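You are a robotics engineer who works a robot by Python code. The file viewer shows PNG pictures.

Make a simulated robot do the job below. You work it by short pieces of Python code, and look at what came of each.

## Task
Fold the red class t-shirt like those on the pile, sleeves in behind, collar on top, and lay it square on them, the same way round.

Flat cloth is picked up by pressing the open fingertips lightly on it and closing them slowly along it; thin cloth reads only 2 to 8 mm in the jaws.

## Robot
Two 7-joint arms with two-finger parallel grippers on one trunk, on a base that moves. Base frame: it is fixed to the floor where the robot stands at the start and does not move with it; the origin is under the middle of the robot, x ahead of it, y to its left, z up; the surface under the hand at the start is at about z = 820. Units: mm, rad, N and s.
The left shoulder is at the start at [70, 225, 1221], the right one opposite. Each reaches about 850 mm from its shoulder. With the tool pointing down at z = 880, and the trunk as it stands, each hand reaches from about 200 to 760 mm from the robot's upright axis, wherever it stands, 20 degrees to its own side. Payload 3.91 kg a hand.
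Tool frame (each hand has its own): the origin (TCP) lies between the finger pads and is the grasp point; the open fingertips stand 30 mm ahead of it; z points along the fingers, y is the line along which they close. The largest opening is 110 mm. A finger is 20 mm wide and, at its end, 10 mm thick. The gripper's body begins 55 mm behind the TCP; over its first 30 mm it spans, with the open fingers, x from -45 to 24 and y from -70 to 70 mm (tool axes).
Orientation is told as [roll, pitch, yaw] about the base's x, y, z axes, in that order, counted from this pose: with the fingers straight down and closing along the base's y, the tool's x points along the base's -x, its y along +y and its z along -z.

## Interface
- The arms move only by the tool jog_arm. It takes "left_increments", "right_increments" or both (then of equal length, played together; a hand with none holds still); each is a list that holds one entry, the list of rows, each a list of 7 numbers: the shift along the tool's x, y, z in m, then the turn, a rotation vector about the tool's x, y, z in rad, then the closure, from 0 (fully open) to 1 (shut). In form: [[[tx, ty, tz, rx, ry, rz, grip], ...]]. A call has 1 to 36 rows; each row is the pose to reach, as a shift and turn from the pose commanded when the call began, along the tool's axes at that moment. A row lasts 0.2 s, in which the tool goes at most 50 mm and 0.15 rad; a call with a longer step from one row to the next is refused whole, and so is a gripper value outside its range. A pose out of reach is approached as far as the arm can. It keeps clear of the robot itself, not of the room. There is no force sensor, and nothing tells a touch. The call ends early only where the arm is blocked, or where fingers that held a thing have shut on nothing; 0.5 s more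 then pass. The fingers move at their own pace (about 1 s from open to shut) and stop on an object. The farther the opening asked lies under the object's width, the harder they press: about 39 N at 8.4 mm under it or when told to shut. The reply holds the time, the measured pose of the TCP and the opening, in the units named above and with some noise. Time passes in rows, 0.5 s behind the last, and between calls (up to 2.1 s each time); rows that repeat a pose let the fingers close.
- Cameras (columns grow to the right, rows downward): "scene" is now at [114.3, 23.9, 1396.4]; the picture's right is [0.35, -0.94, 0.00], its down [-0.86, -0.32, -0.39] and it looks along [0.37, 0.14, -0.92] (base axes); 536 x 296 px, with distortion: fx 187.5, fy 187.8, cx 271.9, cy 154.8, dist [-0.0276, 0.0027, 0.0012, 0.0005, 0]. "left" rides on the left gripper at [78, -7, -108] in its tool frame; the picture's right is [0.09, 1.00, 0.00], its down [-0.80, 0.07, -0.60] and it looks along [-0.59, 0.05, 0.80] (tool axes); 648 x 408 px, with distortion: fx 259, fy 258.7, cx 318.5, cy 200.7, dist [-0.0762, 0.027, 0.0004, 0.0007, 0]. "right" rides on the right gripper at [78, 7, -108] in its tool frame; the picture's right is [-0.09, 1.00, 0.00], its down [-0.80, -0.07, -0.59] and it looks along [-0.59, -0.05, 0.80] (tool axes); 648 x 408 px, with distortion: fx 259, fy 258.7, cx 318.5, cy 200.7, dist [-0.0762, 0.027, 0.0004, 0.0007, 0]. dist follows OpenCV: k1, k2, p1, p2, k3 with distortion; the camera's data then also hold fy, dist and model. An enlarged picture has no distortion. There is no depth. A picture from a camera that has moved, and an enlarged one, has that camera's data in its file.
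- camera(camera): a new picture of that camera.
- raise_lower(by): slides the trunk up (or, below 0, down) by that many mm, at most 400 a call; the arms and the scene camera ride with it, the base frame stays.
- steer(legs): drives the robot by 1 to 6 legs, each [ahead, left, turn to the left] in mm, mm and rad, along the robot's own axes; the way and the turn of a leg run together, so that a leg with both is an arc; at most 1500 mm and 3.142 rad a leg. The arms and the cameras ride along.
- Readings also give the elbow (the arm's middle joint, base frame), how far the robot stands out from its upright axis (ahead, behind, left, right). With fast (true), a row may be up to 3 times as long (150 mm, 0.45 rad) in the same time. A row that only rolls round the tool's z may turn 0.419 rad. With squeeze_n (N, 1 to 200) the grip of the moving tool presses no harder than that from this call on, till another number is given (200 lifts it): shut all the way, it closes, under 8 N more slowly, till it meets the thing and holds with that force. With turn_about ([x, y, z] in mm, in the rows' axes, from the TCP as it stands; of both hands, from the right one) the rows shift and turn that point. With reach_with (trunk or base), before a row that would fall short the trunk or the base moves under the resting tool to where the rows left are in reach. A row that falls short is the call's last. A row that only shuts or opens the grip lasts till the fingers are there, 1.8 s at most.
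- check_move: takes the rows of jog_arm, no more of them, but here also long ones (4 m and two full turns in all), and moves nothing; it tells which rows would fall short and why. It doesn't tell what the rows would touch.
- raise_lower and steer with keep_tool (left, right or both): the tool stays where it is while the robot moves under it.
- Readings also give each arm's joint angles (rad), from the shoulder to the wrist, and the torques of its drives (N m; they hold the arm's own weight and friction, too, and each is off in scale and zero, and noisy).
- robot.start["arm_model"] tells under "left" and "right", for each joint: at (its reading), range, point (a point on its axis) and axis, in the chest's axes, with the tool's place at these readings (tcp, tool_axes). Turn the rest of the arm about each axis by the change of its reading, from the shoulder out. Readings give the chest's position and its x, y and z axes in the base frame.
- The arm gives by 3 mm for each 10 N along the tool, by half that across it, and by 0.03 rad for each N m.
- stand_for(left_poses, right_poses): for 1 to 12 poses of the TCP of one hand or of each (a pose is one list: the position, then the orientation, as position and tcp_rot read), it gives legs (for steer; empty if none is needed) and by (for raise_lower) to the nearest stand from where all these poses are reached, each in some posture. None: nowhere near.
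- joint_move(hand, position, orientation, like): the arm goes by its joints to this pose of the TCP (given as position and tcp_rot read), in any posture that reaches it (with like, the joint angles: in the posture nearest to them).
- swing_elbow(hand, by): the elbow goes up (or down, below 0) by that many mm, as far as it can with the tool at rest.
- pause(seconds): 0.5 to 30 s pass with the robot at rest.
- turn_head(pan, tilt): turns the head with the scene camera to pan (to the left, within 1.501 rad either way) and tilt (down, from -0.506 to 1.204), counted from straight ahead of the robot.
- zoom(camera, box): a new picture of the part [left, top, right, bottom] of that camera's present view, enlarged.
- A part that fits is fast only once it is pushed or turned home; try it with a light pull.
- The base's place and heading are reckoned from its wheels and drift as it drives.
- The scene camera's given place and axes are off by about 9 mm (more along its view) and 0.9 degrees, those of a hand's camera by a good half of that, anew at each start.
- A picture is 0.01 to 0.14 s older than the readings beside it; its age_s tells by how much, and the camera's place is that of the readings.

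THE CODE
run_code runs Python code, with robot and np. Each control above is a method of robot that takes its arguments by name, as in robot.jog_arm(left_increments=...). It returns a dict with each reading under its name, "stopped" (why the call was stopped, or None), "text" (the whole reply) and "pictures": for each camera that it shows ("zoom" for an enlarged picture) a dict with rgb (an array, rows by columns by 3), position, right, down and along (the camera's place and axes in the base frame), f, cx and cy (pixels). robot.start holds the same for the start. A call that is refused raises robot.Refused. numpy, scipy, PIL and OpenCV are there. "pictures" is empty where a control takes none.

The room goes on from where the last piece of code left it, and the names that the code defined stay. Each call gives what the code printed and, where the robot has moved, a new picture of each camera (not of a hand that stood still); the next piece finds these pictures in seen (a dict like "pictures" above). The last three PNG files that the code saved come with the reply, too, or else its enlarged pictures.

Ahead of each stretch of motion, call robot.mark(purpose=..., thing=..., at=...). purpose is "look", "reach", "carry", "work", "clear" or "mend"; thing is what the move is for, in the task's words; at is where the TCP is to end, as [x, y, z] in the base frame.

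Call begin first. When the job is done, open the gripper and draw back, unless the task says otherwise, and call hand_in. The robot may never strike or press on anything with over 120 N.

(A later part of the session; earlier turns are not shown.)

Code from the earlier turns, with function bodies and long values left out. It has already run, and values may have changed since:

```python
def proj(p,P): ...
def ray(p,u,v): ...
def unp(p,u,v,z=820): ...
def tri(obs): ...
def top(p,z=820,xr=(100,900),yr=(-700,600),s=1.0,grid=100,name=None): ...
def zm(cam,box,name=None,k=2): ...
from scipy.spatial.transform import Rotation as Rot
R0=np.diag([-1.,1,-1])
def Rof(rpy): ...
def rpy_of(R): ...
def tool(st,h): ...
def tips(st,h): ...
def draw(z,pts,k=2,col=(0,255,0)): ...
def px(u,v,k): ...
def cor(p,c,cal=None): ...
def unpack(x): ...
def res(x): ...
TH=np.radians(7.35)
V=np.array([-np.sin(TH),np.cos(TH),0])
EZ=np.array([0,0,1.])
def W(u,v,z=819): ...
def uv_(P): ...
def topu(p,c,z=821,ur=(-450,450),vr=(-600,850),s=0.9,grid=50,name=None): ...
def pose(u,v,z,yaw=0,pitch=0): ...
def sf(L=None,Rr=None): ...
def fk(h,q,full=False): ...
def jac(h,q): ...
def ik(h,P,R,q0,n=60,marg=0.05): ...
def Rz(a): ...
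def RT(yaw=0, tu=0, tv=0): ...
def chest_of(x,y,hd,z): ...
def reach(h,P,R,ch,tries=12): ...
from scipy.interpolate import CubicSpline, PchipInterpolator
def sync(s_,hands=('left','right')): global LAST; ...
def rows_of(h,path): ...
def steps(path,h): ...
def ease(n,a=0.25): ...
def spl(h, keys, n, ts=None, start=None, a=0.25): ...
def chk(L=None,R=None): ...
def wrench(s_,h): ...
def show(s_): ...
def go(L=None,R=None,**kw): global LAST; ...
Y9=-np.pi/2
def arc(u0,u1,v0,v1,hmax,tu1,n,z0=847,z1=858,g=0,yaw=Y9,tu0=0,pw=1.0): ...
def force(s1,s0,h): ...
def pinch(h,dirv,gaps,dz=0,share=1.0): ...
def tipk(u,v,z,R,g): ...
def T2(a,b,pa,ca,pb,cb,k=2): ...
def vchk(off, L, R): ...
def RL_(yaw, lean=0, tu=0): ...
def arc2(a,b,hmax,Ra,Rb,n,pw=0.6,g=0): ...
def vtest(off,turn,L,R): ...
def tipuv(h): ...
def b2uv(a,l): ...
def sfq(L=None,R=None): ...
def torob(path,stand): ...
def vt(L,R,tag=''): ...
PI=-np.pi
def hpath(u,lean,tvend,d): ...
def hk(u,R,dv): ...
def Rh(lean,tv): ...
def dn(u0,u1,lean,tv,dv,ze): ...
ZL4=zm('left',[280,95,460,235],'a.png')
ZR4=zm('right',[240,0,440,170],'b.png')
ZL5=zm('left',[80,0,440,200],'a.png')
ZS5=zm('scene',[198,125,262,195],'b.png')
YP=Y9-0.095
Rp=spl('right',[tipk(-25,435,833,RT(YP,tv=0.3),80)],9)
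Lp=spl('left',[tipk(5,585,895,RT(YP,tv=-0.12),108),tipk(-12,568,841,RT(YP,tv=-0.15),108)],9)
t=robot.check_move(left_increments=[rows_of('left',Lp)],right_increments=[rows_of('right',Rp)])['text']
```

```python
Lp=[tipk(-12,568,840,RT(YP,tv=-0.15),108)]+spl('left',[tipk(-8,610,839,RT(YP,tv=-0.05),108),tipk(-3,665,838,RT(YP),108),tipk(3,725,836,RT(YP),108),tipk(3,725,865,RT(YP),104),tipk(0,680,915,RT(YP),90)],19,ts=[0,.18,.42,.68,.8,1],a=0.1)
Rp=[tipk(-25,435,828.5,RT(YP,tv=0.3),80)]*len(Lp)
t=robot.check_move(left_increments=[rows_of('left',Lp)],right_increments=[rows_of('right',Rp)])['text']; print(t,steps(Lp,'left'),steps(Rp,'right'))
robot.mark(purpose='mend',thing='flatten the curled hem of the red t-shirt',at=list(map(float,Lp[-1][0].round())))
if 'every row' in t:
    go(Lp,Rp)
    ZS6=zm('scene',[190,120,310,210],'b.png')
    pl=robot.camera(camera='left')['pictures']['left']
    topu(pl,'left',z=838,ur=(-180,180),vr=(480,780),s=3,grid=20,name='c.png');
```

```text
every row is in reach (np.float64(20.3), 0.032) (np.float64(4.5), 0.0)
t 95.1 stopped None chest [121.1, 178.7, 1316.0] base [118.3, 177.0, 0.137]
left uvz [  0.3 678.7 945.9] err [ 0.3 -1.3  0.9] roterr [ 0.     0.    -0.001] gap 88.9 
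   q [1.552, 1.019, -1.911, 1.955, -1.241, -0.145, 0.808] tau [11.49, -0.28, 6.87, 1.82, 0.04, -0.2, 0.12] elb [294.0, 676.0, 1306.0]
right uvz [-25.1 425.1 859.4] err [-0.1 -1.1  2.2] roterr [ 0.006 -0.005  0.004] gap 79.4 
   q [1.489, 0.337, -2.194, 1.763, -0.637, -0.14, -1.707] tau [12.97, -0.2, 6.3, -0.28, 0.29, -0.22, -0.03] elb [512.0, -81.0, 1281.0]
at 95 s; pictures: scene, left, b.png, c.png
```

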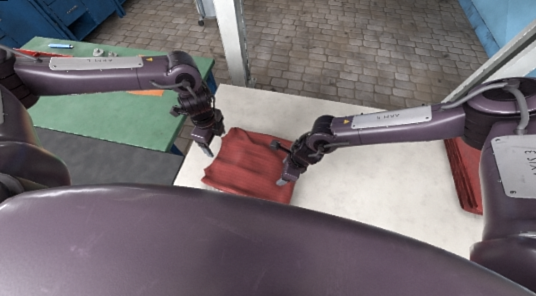

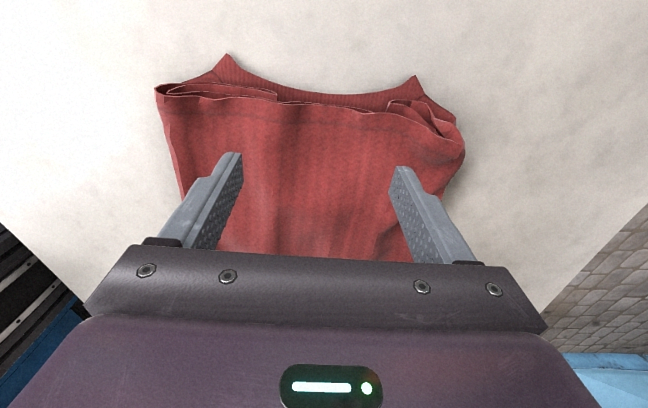

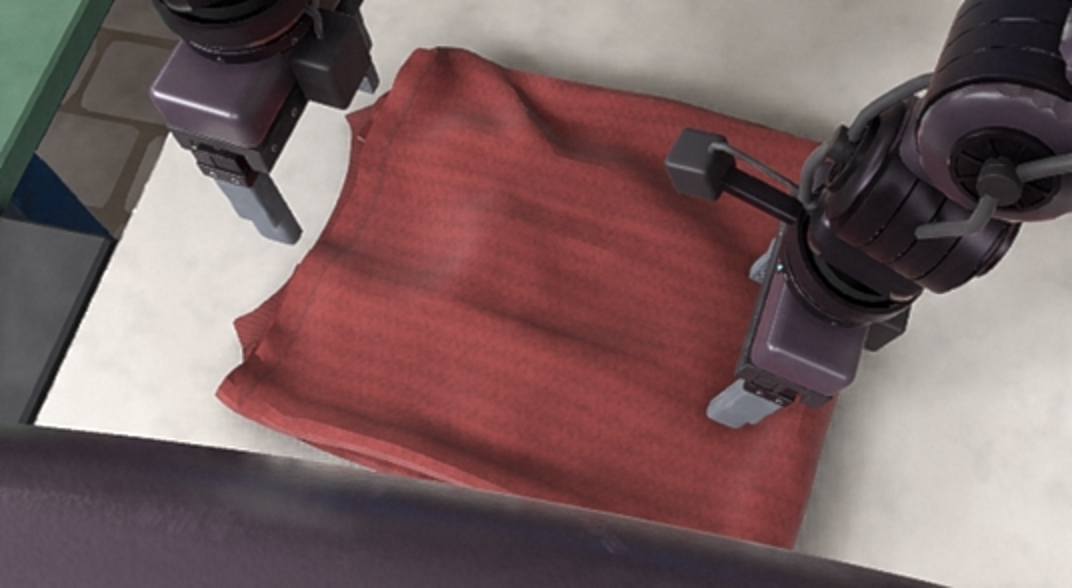

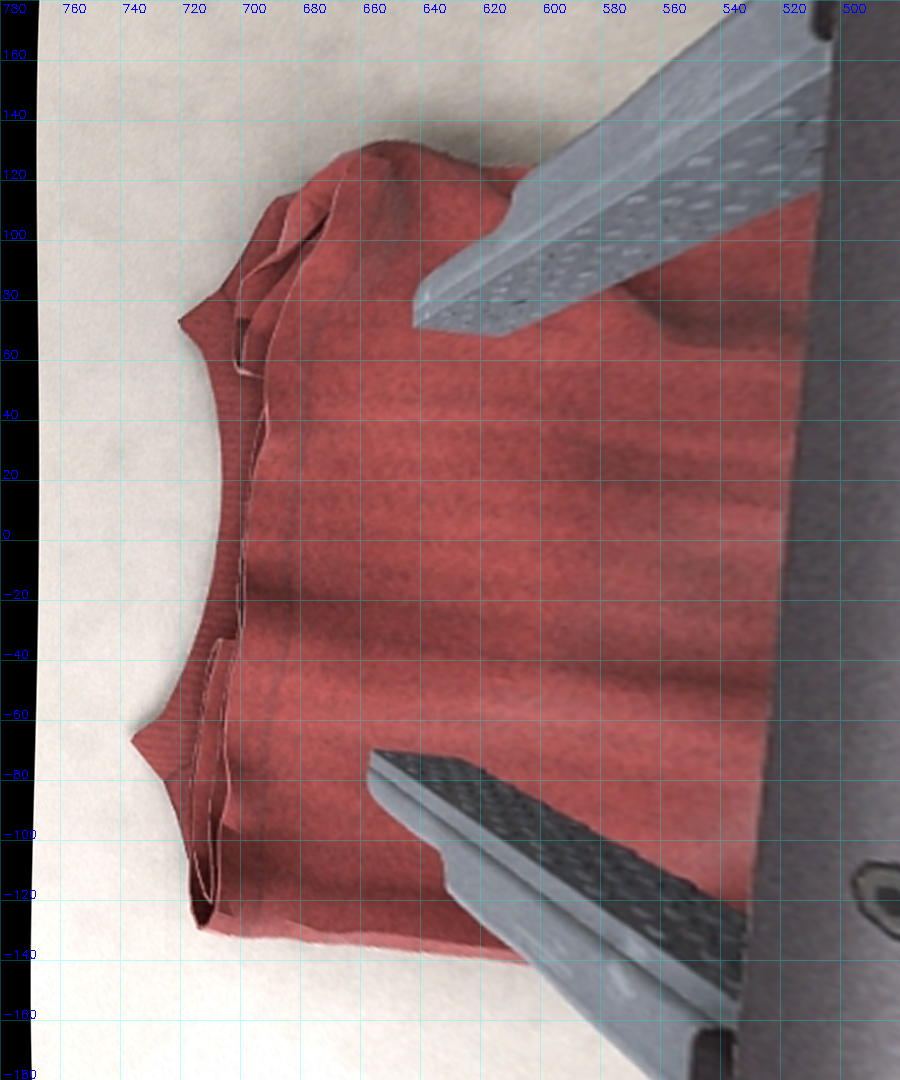

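```python
ZL6=zm('left',[140,40,480,200],'a.png')
pr=robot.camera(camera='right')['pictures']['right']
topu(pr,'right',z=832,ur=(-220,160),vr=(300,560),s=2.5,grid=20,name='b.png')
topu(ZS6,'scene',z=834,ur=(-200,180),vr=(320,780),s=2.5,grid=20,name='c.png');
```

```text
at 95 s; pictures: a.png, b.png, c.png
```

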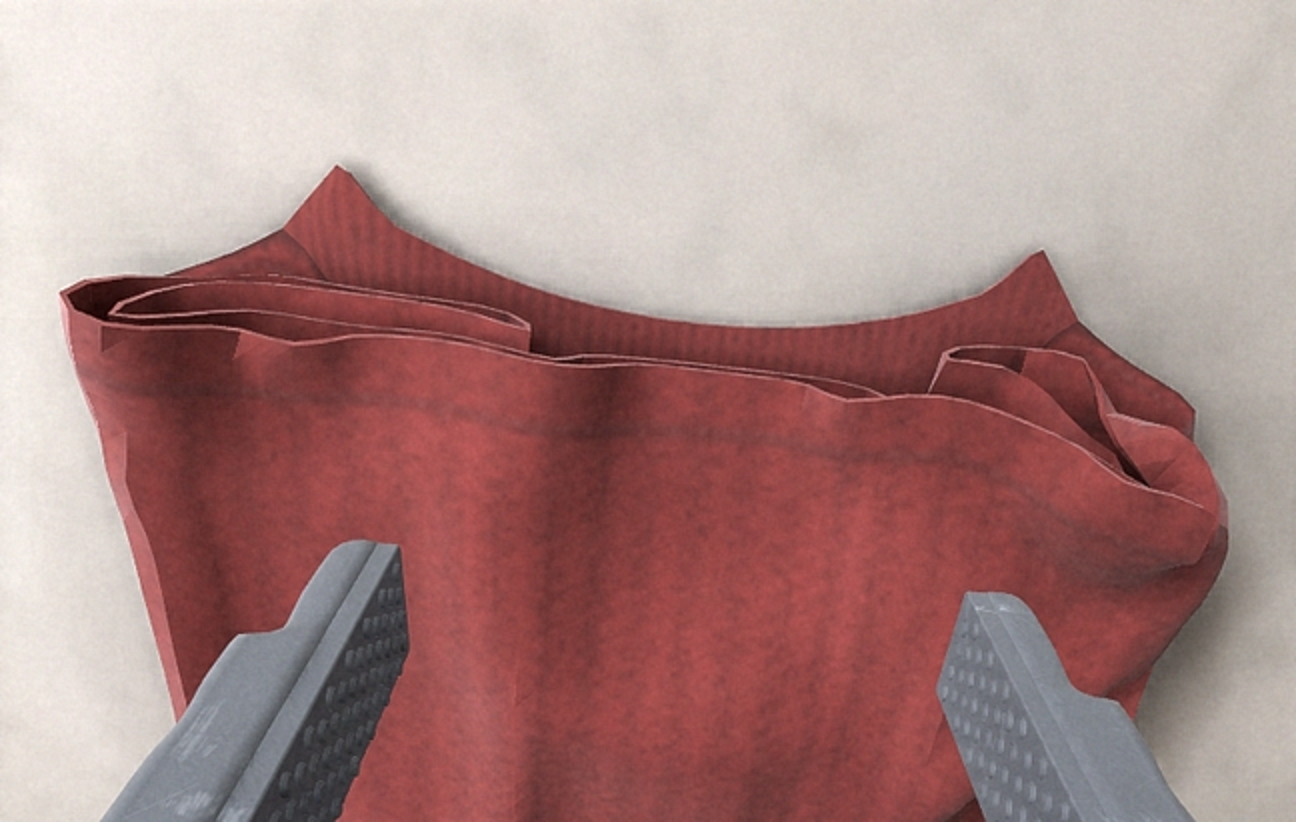

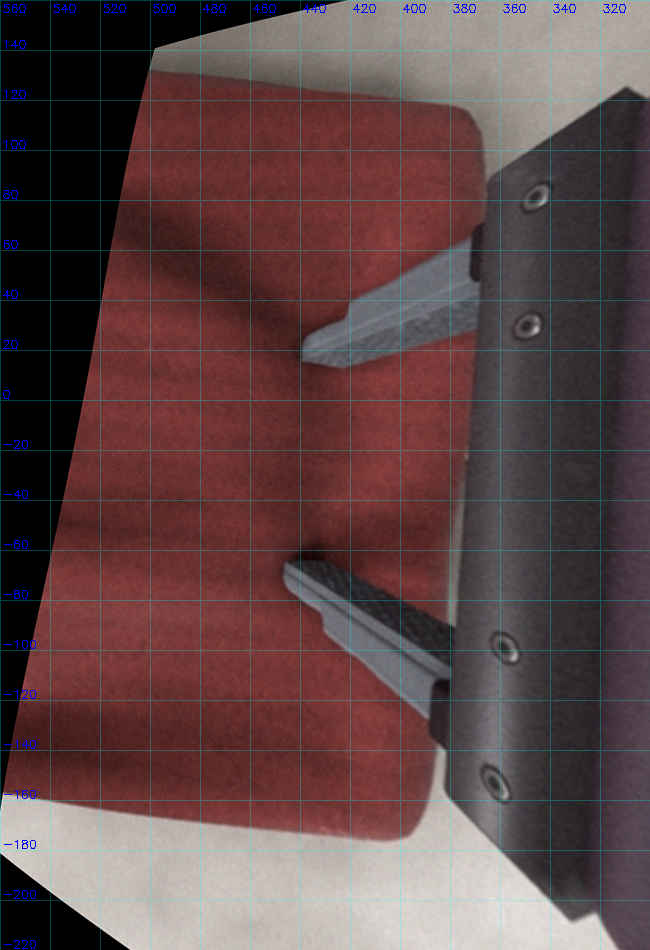

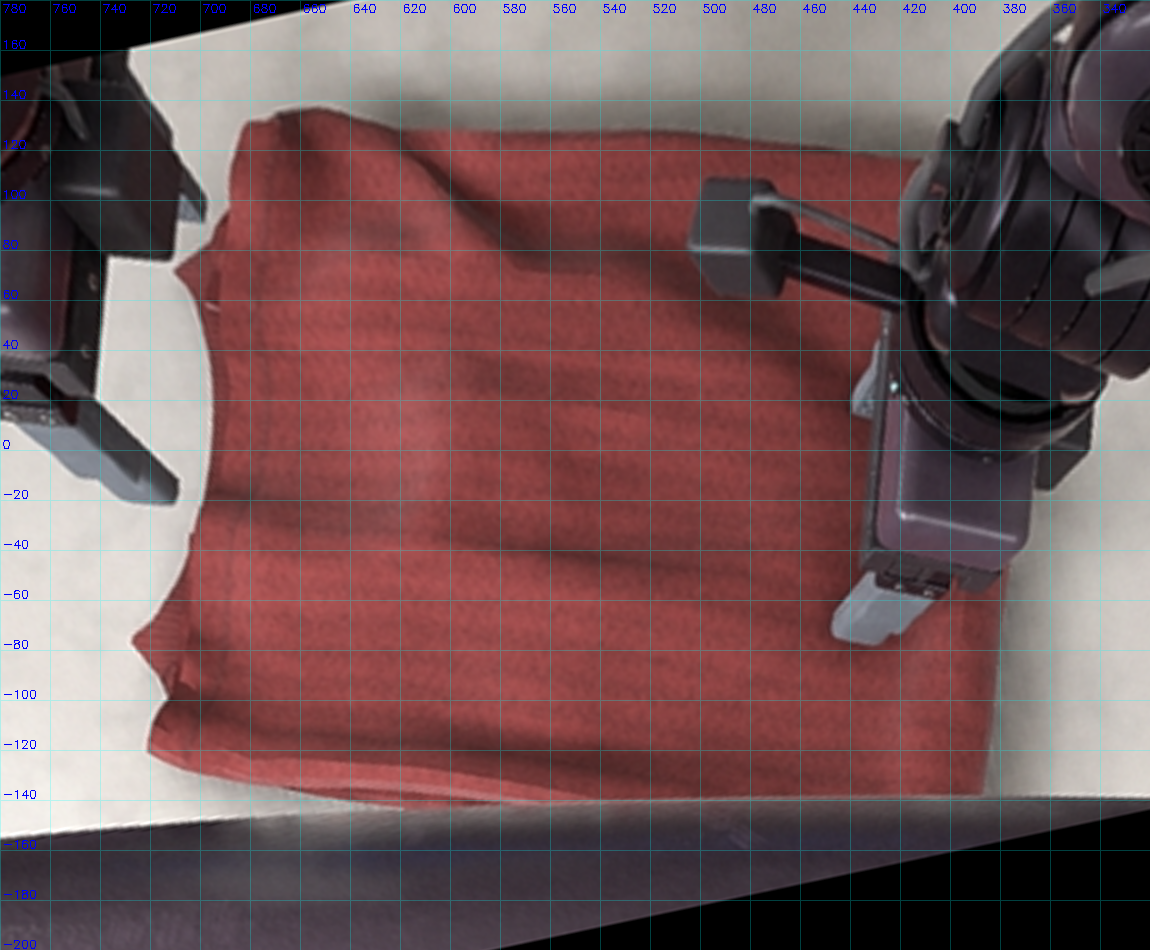

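```python
def pair(M,z,psi,t,g,half=109,lean=(0,0)):
    out=[]
    l=np.array([np.cos(psi),np.sin(psi)])
    for sgn,ln in zip((1,-1),lean):
        R=Rz(TH+psi)@Rot.from_rotvec([t,0,0]).as_matrix()@Rot.from_rotvec([0,-ln,0]).as_matrix()@Rz(PI+1e-3)@R0
        p=np.array(M)+sgn*half*l; out.append(tipk(p[0],p[1],z,R,g))
    return out
D=np.radians
def test(S3,S4,tmax,tend):
    pre=[pair((-30,370),930,D(-5),0.16,48),pair((-29,380),826,D(-5),0.16,48),pair((-27,398),826,D(-5),0.5,0),pair((-15,420),950,0,0.35,0),pair((20,400),1100,D(15),0.05,0),pair((80,330),1200,D(50),-0.3,0),pair((160,S3[1]-40),1230,D(90)-S4[2],-0.6,0)]
    post=[pair((250,-330),1225,D(90),-tmax,0),pair((340,-371),1200,D(90),-tmax,0),pair((340,-371),1160,D(90),-tmax,0),pair((230,-371),1135,D(90),-tmax,0),pair((120,-371),1050,D(90),-(tmax+tend)/2,0),pair((40,-371),950,D(90),-tend,0),pair((-13,-371),878,D(90),-tend,0),pair((-50,-371),885,D(90),-tend,25),pair((-70,-371),960,D(90),-tend*.6,60)]
    L=torob([tipk(90,500,930,RT(-2.3),60)]+[p[0] for p in pre],S3)+torob([p[0] for p in post],S4)
    R=torob([tipk(-130,300,930,RT(-2.3),60)]+[p[1] for p in pre],S3)+torob([p[1] for p in post],S4)
    vt(L,R,str((S3,np.round(S4,2),tmax,tend)))
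test((-405,250,0,1316),(-400,-200,D(-10),1316),0.9,0.7)
test((-405,250,0,1316),(-400,-200,0,1316),0.95,0.7)
test((-405,250,0,1316),(-400,-200,D(-10),1380),0.9,0.6)
```

```text
((-405, 250, 0, 1316), array([-400.  , -200.  ,   -0.17, 1316.  ]), 0.9, 0.7) left hand would fall short: row 16 (row 16: the arm would meet the robot's body; short by 10.0 mm and 0.0 rad; the last pose is in reach with the trunk moved by -50.0 mm)
right hand would fall short: row 16 (row 16: joint 3, 7 at its end; short by 27.0 mm and 0.0 rad; another posture of the arm reaches the last pose)
((-405, 250, 0, 1316), array([-400, -200,    0, 1316]), 0.95, 0.7) left hand would fall short: row 16 (row 16: the arm would meet the robot's body; short by 12.0 mm and 0.0 rad; the last pose is in reach with the trunk moved by 100.0 mm)
right hand would fall short: row 15, 16, 17 (row 15: joint 3, 7 at its end; short by 46.0 mm and 0.017 rad; another posture of the arm reaches the last pose)
((-405, 250, 0, 1316), array([-400.  , -200.  ,   -0.17, 1380.  ]), 0.9, 0.6) every row is in reach
at 95 s; pictures: scene
```

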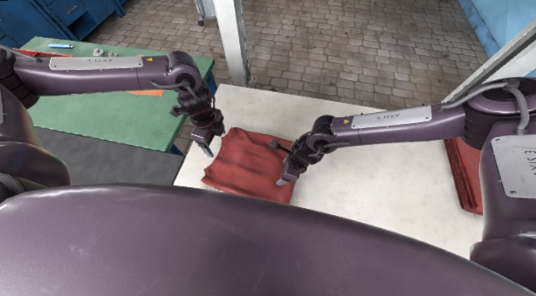

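```python
pL,pR=pair((-28,525),905,D(-5),0.16,48)
Lp=spl('left',[tipk(70,620,920,RT(-2.4,tv=0.05),65),pL],17,ts=[0,.5,1])
Rp=spl('right',[tipk(-32,437,875,RT(YP-0.2,tv=0.28),78),tipk(-95,475,905,RT(-2.5,tv=0.22),62),(pR[0]-20*V,pR[1],48)],17,ts=[0,.2,.58,1])
t=robot.check_move(left_increments=[rows_of('left',Lp)],right_increments=[rows_of('right',Rp)])['text']; print(t,steps(Lp,'left'),steps(Rp,'right'))
robot.mark(purpose='reach',thing='folded end of the red t-shirt',at=list(map(float,(pL[0]-170*V).round())))
if 'every row' in t:
    go(Lp,Rp)
    s_=robot.steer(legs=[[0,-170,-0.008]]); sync(s_); show(s_); print(b2uv(0,0))
```

```text
every row is in reach (np.float64(17.4), 0.125) (np.float64(19.0), 0.13)
t 99.0 stopped None chest [122.5, 178.2, 1315.8] base [118.3, 177.0, 0.137]
left uvz [ 80.3 509.3 935.1] err [ 0.1 -1.5  0.5] roterr [ 0.001 -0.003 -0.003] gap 48.6 
   q [1.618, 0.232, -2.04, 1.473, -1.264, 0.017, -0.424] tau [16.81, 0.27, 6.34, 0.73, -0.29, -0.16, 0.1] elb [442.0, 500.0, 1321.0]
right uvz [-137.5  508.1  935.1] err [-0.5 -1.6  0.5] roterr [0.006 0.    0.002] gap 48.6 
   q [1.356, 0.051, -1.819, 1.916, -1.236, -0.351, 0.337] tau [12.05, -1.16, 9.4, 1.9, 0.52, -0.15, -0.09] elb [506.0, 7.0, 1247.0]
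t 101.0 stopped None chest [144.5, 11.7, 1315.8] base [142.9, 11.9, 0.13]
left uvz [ 81.2 338.  935.2] err [0. 0. 0.] roterr [0. 0. 0.] gap 48.6 
   q [1.618, 0.227, -2.04, 1.468, -1.267, 0.021, -0.424] tau [16.41, 0.06, 6.38, 0.16, -0.41, -0.26, 0.15] elb [467.0, 332.0, 1321.0]
right uvz [-135.7  338.6  934.8] err [0. 0. 0.] roterr [0. 0. 0.] gap 48.6 
   q [1.358, 0.047, -1.82, 1.911, -1.241, -0.349, 0.337] tau [12.13, -1.58, 9.77, 1.81, 0.56, -0.18, -0.07] elb [527.0, -160.0, 1247.0]
[-402.  253.]
at 101 s; pictures: scene, right, left
```

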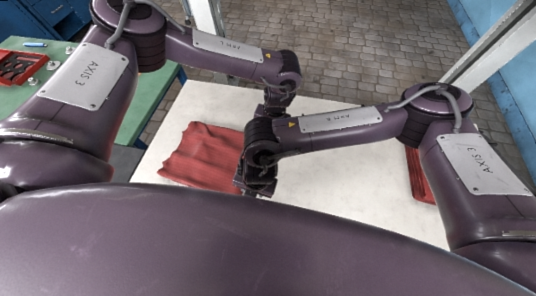

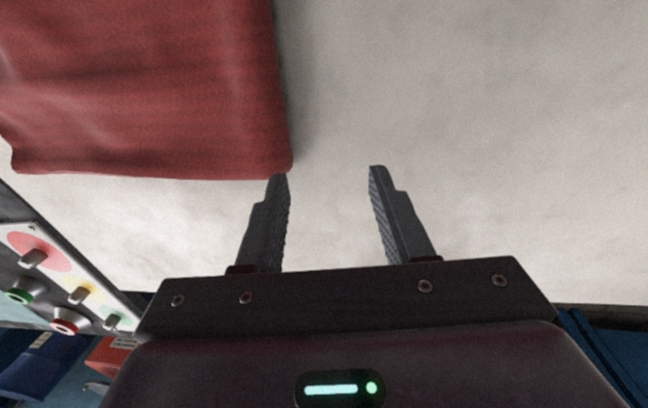

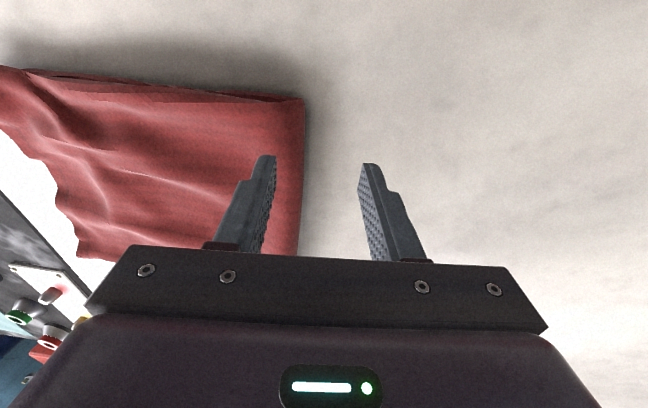

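```python
pl=robot.camera(camera='left')['pictures']['left']; pr=robot.camera(camera='right')['pictures']['right']
print(pl['position']-seen['left']['position'],pr['position']-seen['right']['position'])
DL=pl['position']-seen['left']['position']; DR=pr['position']-seen['right']['position']
topu(pl,'left',z=832,ur=(-60,160),vr=(300,520),s=4,grid=20,name='a.png')
topu(pr,'right',z=832,ur=(-220,0),vr=(300,520),s=4,grid=20,name='b.png')
zm('left',[150,50,350,200],'c.png');
```

```text
[0. 0. 0.] [0. 0. 0.]
at 101 s; pictures: a.png, b.png, c.png
```

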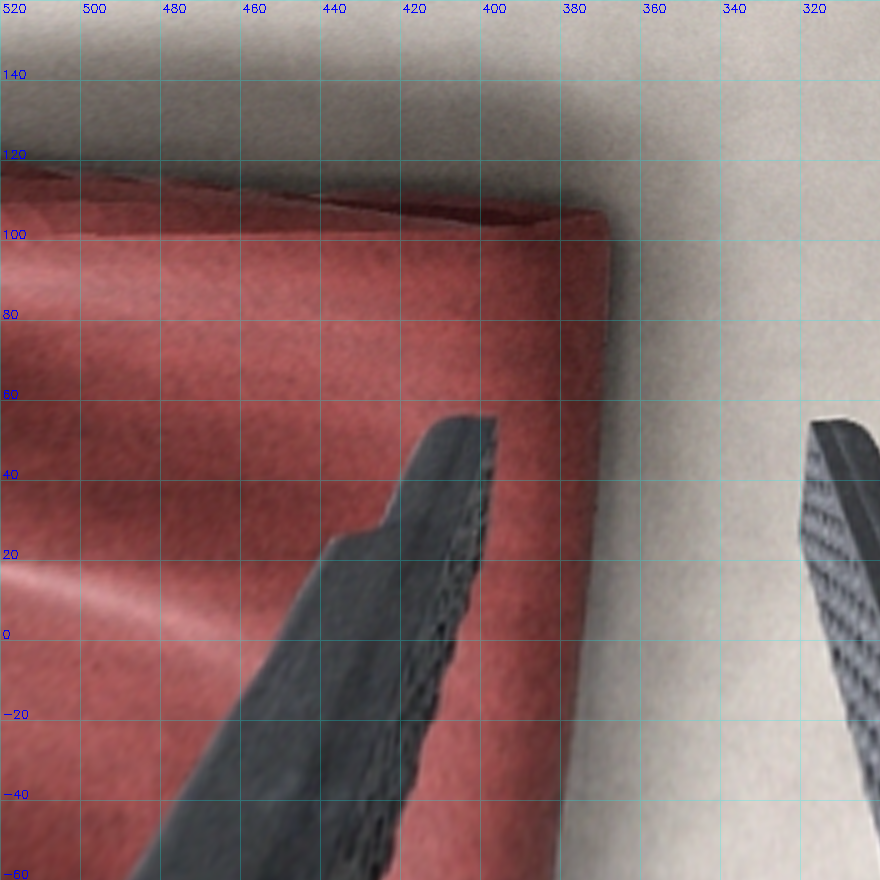

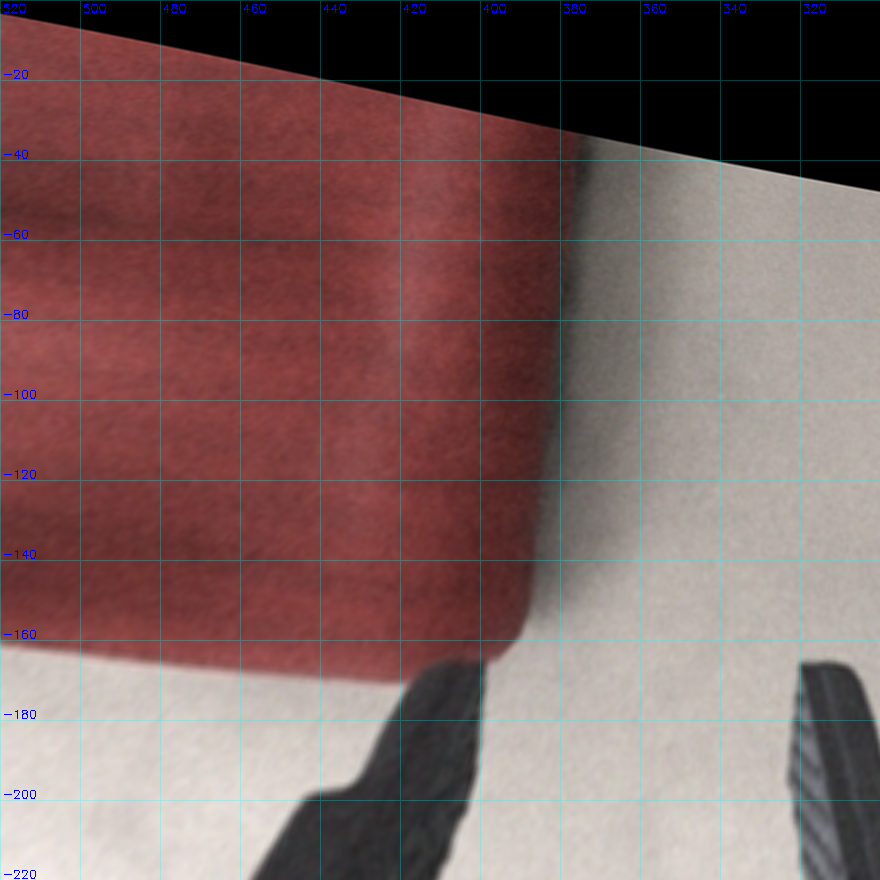

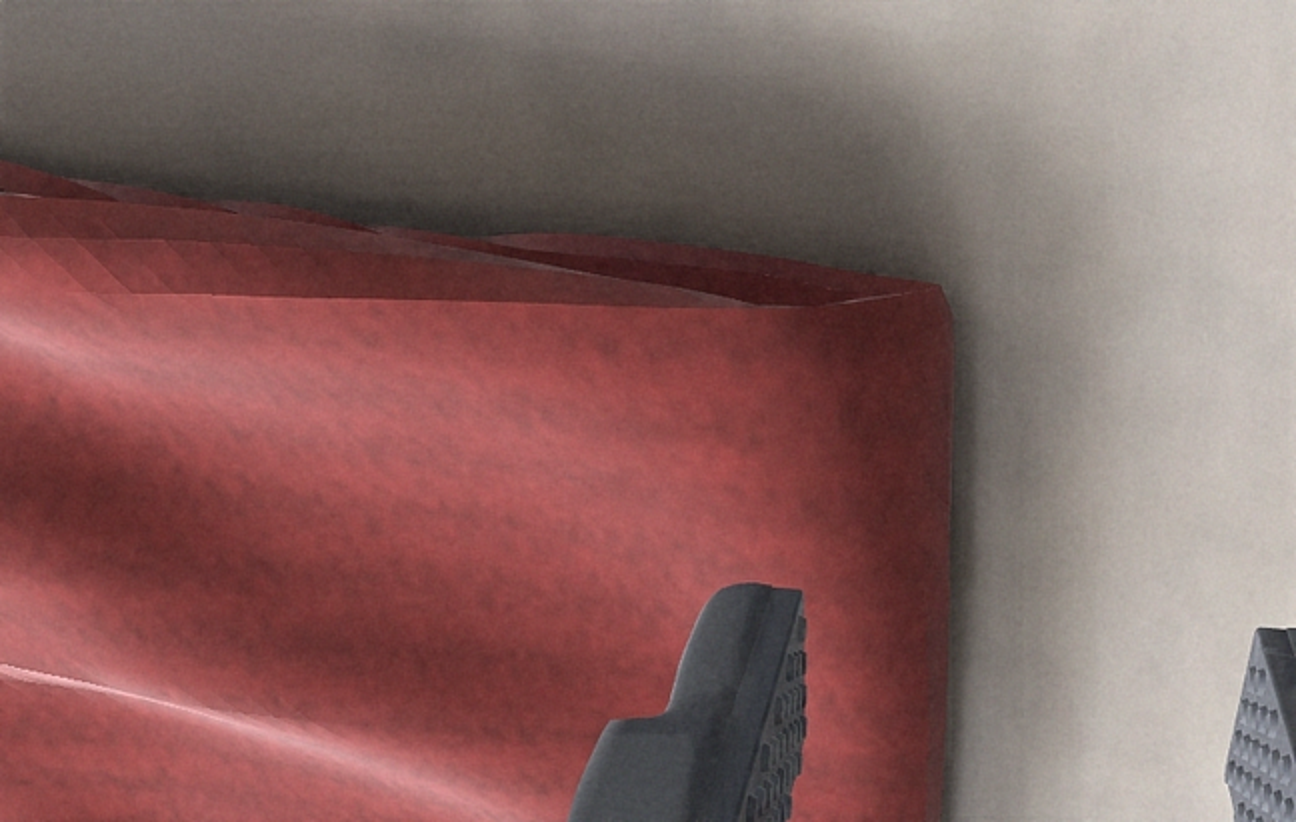

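```python
psi=D(-5); e=np.array([-np.sin(psi),np.cos(psi)]); C=np.array([-31.5,378]); A_=C+34*e; zA=828.0
def scoop(g,gcmd=None):
    th=np.arcsin(9.6/(g+7)); M=A_-e*g/2*np.cos(th); z=zA-g/2*np.sin(th)
    return pair(M,z,psi,th,g if gcmd is None else gcmd,half=108)
kL,kR=scoop(50)
up=lambda k,dz:(k[0]+dz*EZ,k[1],k[2])
Lp=spl('left',[up(kL,38),kL],9,a=0.4); Rp=spl('right',[up(kR,38),kR],9,a=0.4)
t=robot.check_move(left_increments=[rows_of('left',Lp)],right_increments=[rows_of('right',Rp)])['text']; print(t,steps(Lp,'left'),steps(Rp,'right'))
robot.mark(purpose='reach',thing='folded end of the red t-shirt',at=list(map(float,kL[0].round())))
if 'every row' in t:
    go(Lp,Rp); zm('left',[200,100,440,260],'a.png'); zm('right',[200,100,440,260],'b.png')
```

```text
every row is in reach (np.float64(15.4), 0.003) (np.float64(18.0), 0.002)
t 103.0 stopped None chest [143.3, 13.1, 1316.1] base [142.8, 11.9, 0.13]
left uvz [ 76.3 374.4 855.2] err [-0.2  1.5  1.8] roterr [-0.003  0.002 -0.001] gap 48.6 
   q [1.473, 0.26, -2.128, 1.374, -1.126, -0.07, -0.51] tau [14.61, -0.24, 5.18, 0.92, 0.16, -0.23, 0.09] elb [461.0, 341.0, 1277.0]
right uvz [-138.9  393.1  855.4] err [-0.2  1.3  2. ] roterr [-0.    -0.005 -0.003] gap 48.6 
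   q [1.208, -0.134, -1.95, 1.583, -1.07, -0.408, 0.178] tau [10.09, -3.11, 7.48, 2.03, 0.34, 0.0, -0.1] elb [500.0, -109.0, 1205.0]
at 103 s; pictures: scene, right, left, a.png, b.png
```

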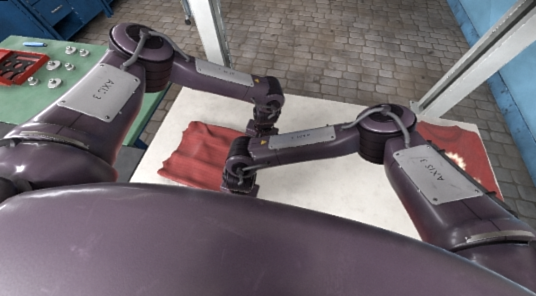

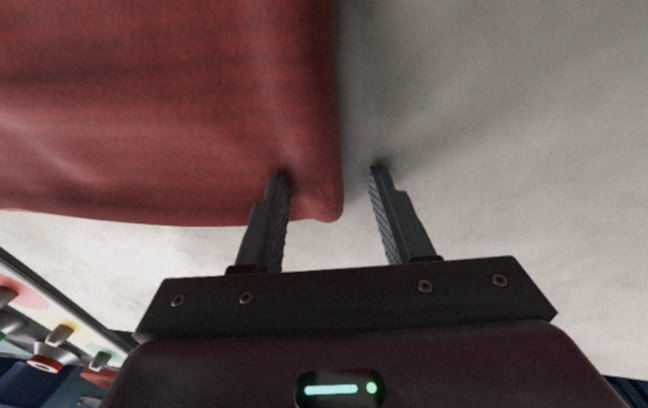

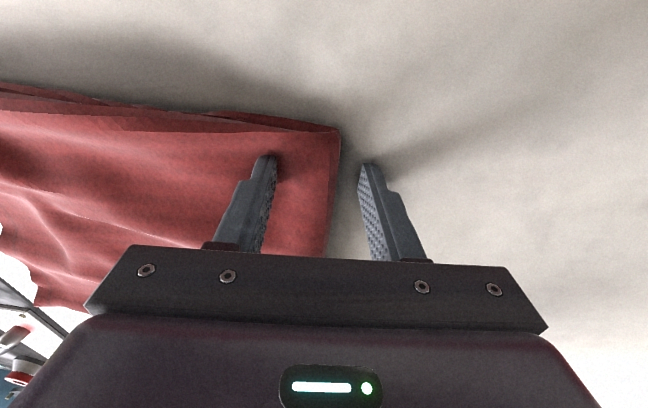

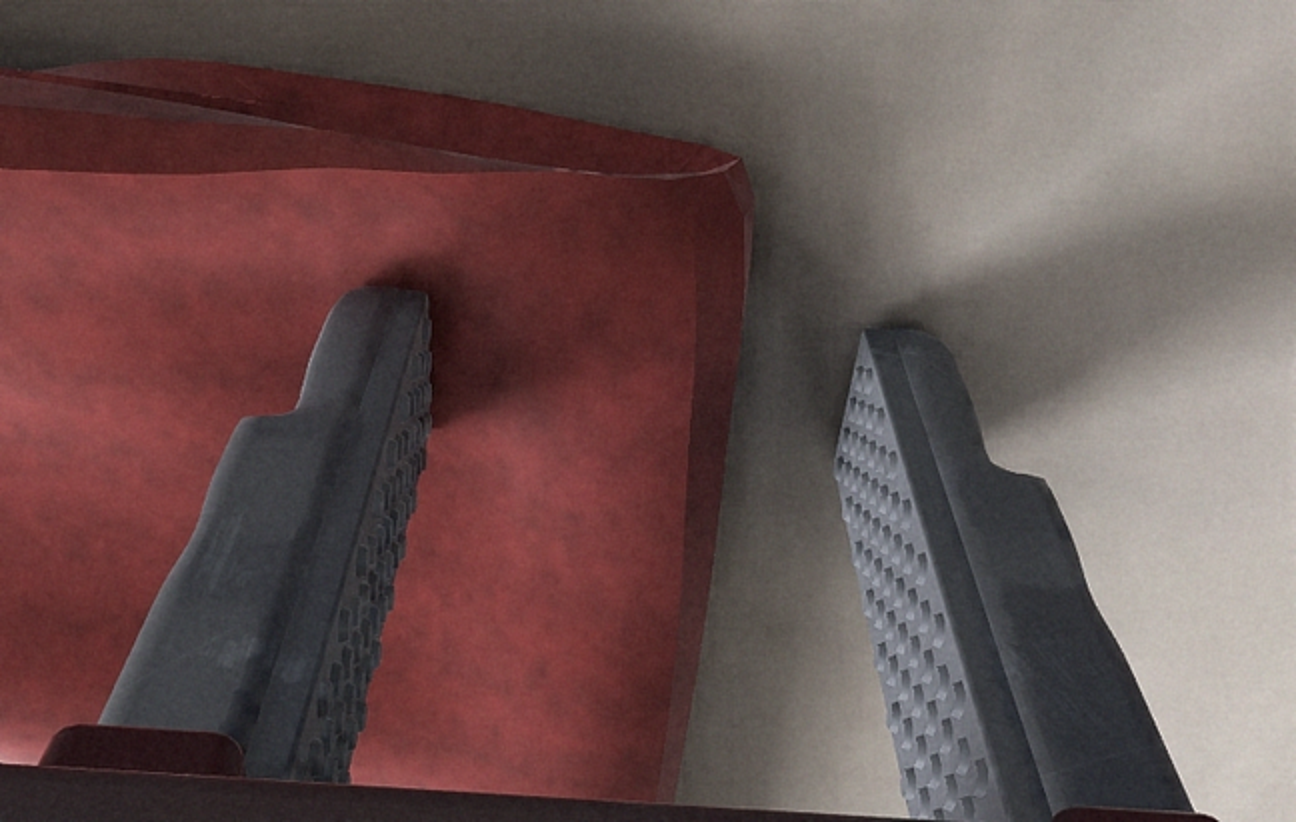

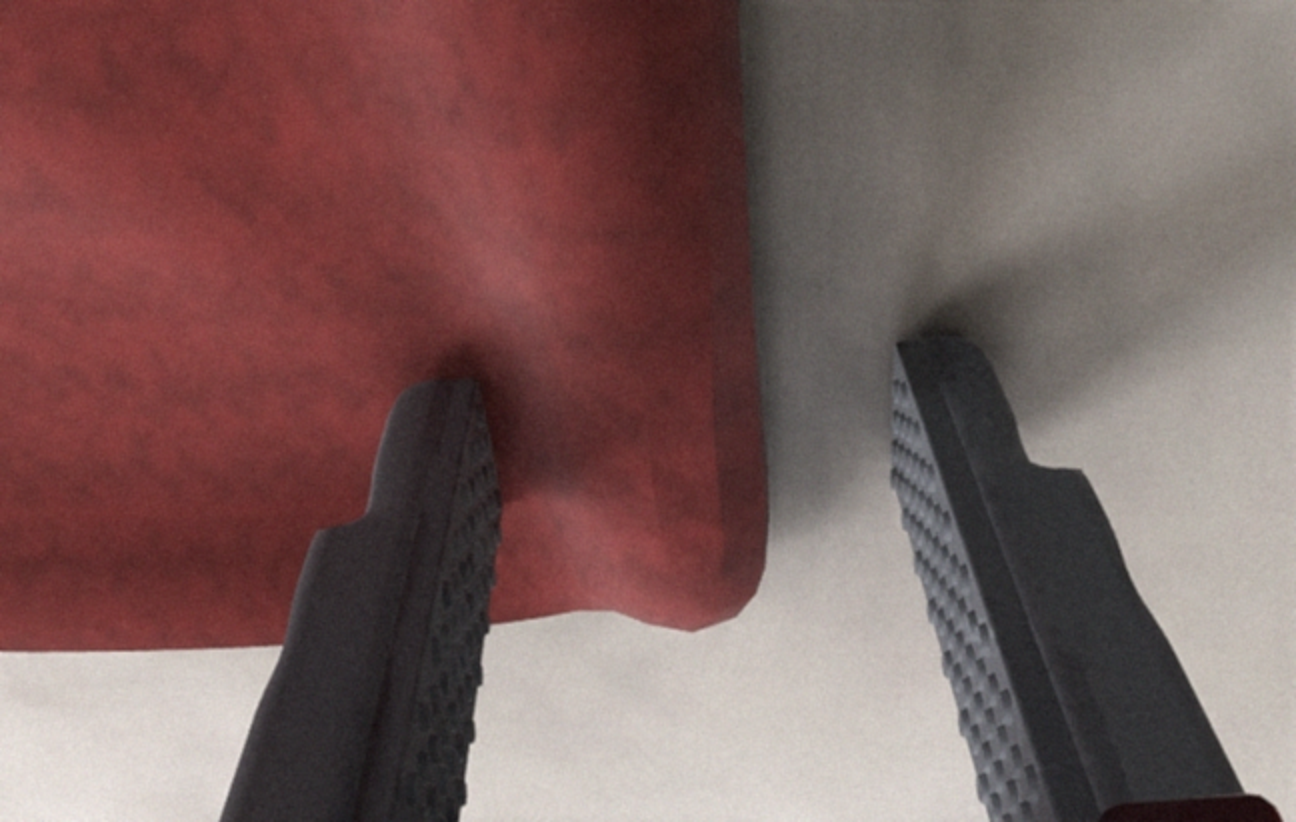

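```python
seq=[scoop(g) for g in (45,40,35,30,26,22,18)]+[scoop(14,0),scoop(12,0),scoop(12,0),scoop(12,0)]
Lp=[k[0] for k in seq]; Rp=[k[1] for k in seq]
t=robot.check_move(left_increments=[rows_of('left',Lp)],right_increments=[rows_of('right',Rp)])['text']; print(t,steps(Lp,'left'),steps(Rp,'right'))
robot.mark(purpose='reach',thing='folded end of the red t-shirt',at=list(map(float,Lp[-1][0].round())))
if 'every row' in t:
    go(Lp,Rp); zm('left',[200,80,440,260],'a.png'); zm('right',[200,100,440,260],'b.png')
```

```text
every row is in reach (np.float64(2.0), 0.081) (np.float64(2.0), 0.081)
t 105.6 stopped None chest [143.1, 11.2, 1315.8] base [142.8, 11.9, 0.13]
left uvz [ 76.9 379.9 852.7] err [-0.4 -2.3  1.8] roterr [-0.003 -0.002 -0.001] gap 6.5 
   q [1.41, -0.042, -2.232, 1.108, -1.388, -0.096, -0.419] tau [15.15, 0.91, 2.73, -0.48, -0.75, -0.66, 0.22] elb [474.0, 254.0, 1256.0]
right uvz [-137.6  401.3  853.2] err [0.2 0.2 2.3] roterr [ 0.001  0.005 -0.   ] gap 8.4 
   q [1.168, 0.119, -2.042, 1.759, -0.525, -0.489, -0.147] tau [10.18, -1.95, 6.95, 3.41, 0.64, -0.07, -0.06] elb [509.0, -185.0, 1190.0]
at 106 s; pictures: scene, right, left, a.png, b.png
```

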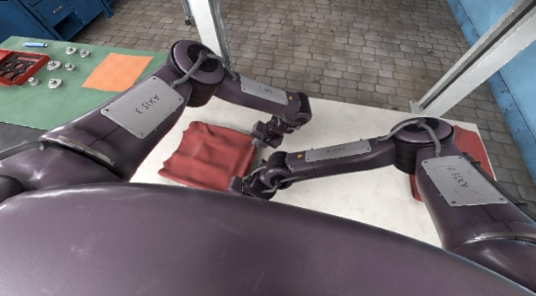

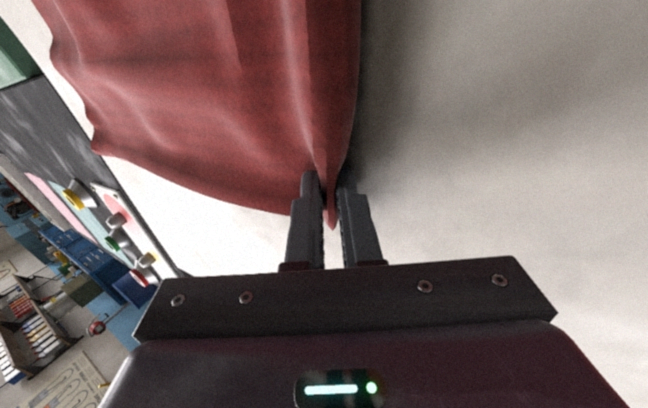

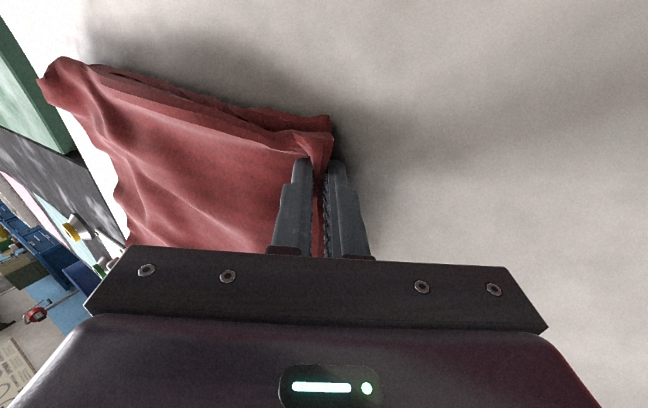

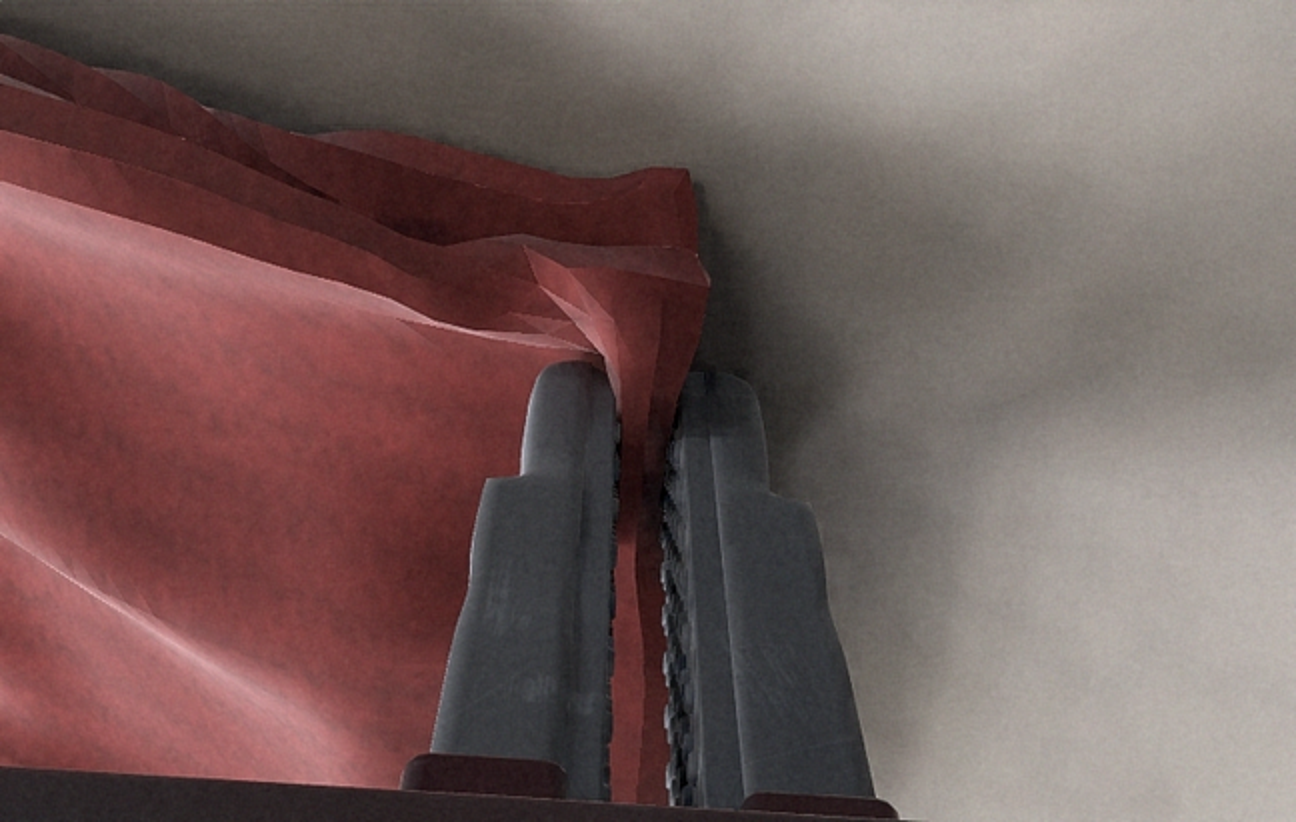

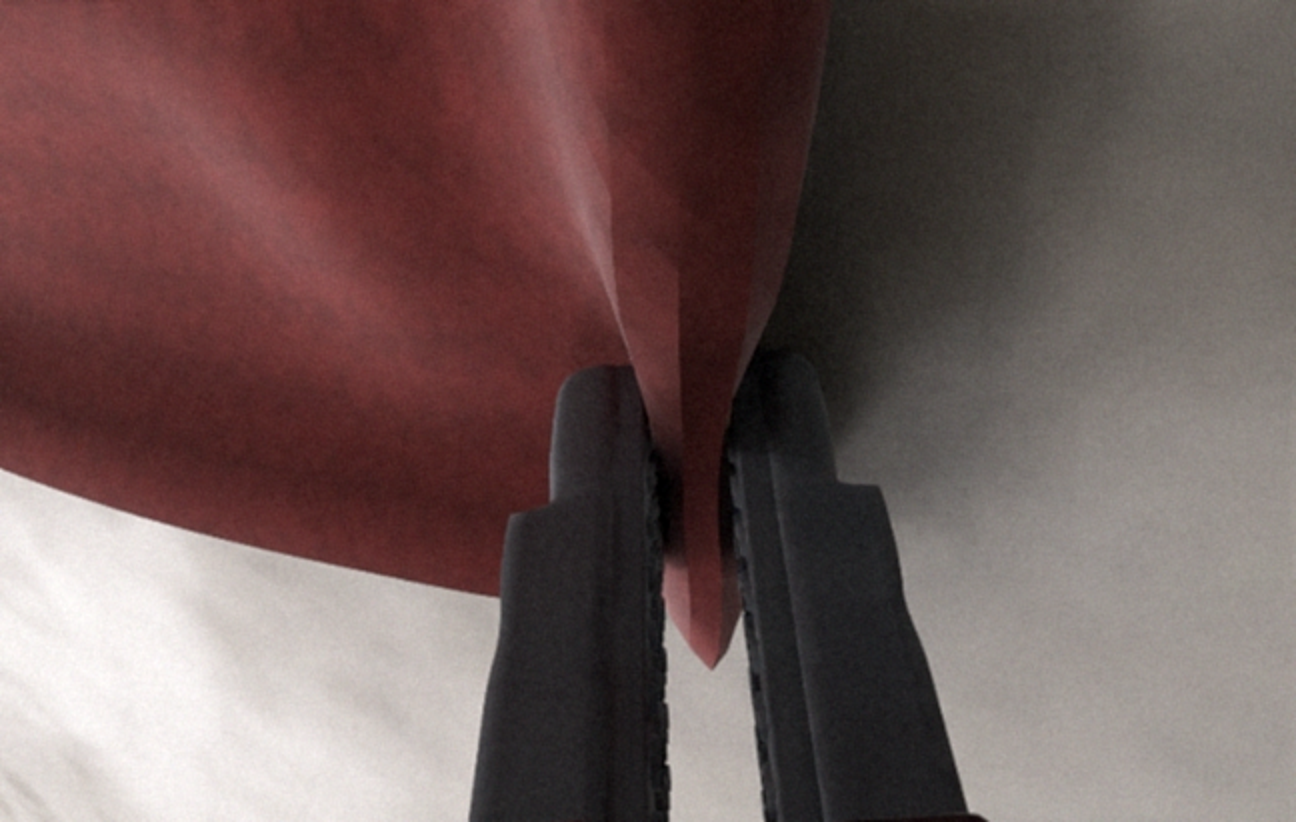

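```python
M0=(tipuv('left')+tipuv('right'))/2; th0=np.arcsin(9.6/19); print(M0)
def ppath(keys,n,ts,a=0.2,g=0,half=108):
    K=np.array(keys,float); f=PchipInterpolator(ts,K)
    seq=[]
    for t in ease(n,a):
        k=f(t); seq.append(pair(k[:2],k[2],k[3],k[4],g if len(k)<6 else k[5],half=half))
    return [s[0] for s in seq],[s[1] for s in seq]
keys=[(M0[0],M0[1],M0[2],psi,th0),(-24,425,900,D(-4),0.4),(-10,440,1020,D(2),0.2),(25,415,1130,D(18),-0.02),(95,330,1180,D(55),-0.3),(195,215,1190,D(100),-0.62)]
Lp,Rp=ppath(keys,34,[0,.13,.3,.48,.72,1],a=0.15)
t=robot.check_move(left_increments=[rows_of('left',Lp)],right_increments=[rows_of('right',Rp)])['text']; print(t,steps(Lp,'left'),steps(Rp,'right'))
robot.mark(purpose='carry',thing='folded red t-shirt',at=list(map(float,Lp[-1][0].round())))
if 'every row' in t:
    go(Lp,Rp); Z=zm('scene',[170,10,400,215],'c.png',k=3)
```

```text
[-28.988 406.713 824.968]
every row is in reach (np.float64(26.3), 0.106) (np.float64(27.4), 0.106)
t 113.4 stopped None chest [144.9, 11.6, 1316.2] base [142.8, 11.9, 0.13]
left uvz [ 159.4  319.8 1214.4] err [ 0.3  1.5 -0. ] roterr [ 0.003 -0.002  0.002] gap 6.1 
   q [2.25, 0.307, -1.983, 1.763, -1.274, -0.033, 1.587] tau [15.34, 1.45, 6.16, -3.14, -0.3, -0.9, 0.22] elb [400.0, 346.0, 1493.0]
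right uvz [ 196.7  107.3 1215.4] err [0.1 1.7 1. ] roterr [0.002 0.001 0.   ] gap 6.8 
   q [2.351, 0.611, -2.208, 1.81, -0.922, 0.047, -2.122] tau [15.6, -1.83, 9.45, -6.54, 0.79, -0.56, -0.08] elb [446.0, -336.0, 1487.0]
at 114 s; pictures: scene, right, left, c.png
```

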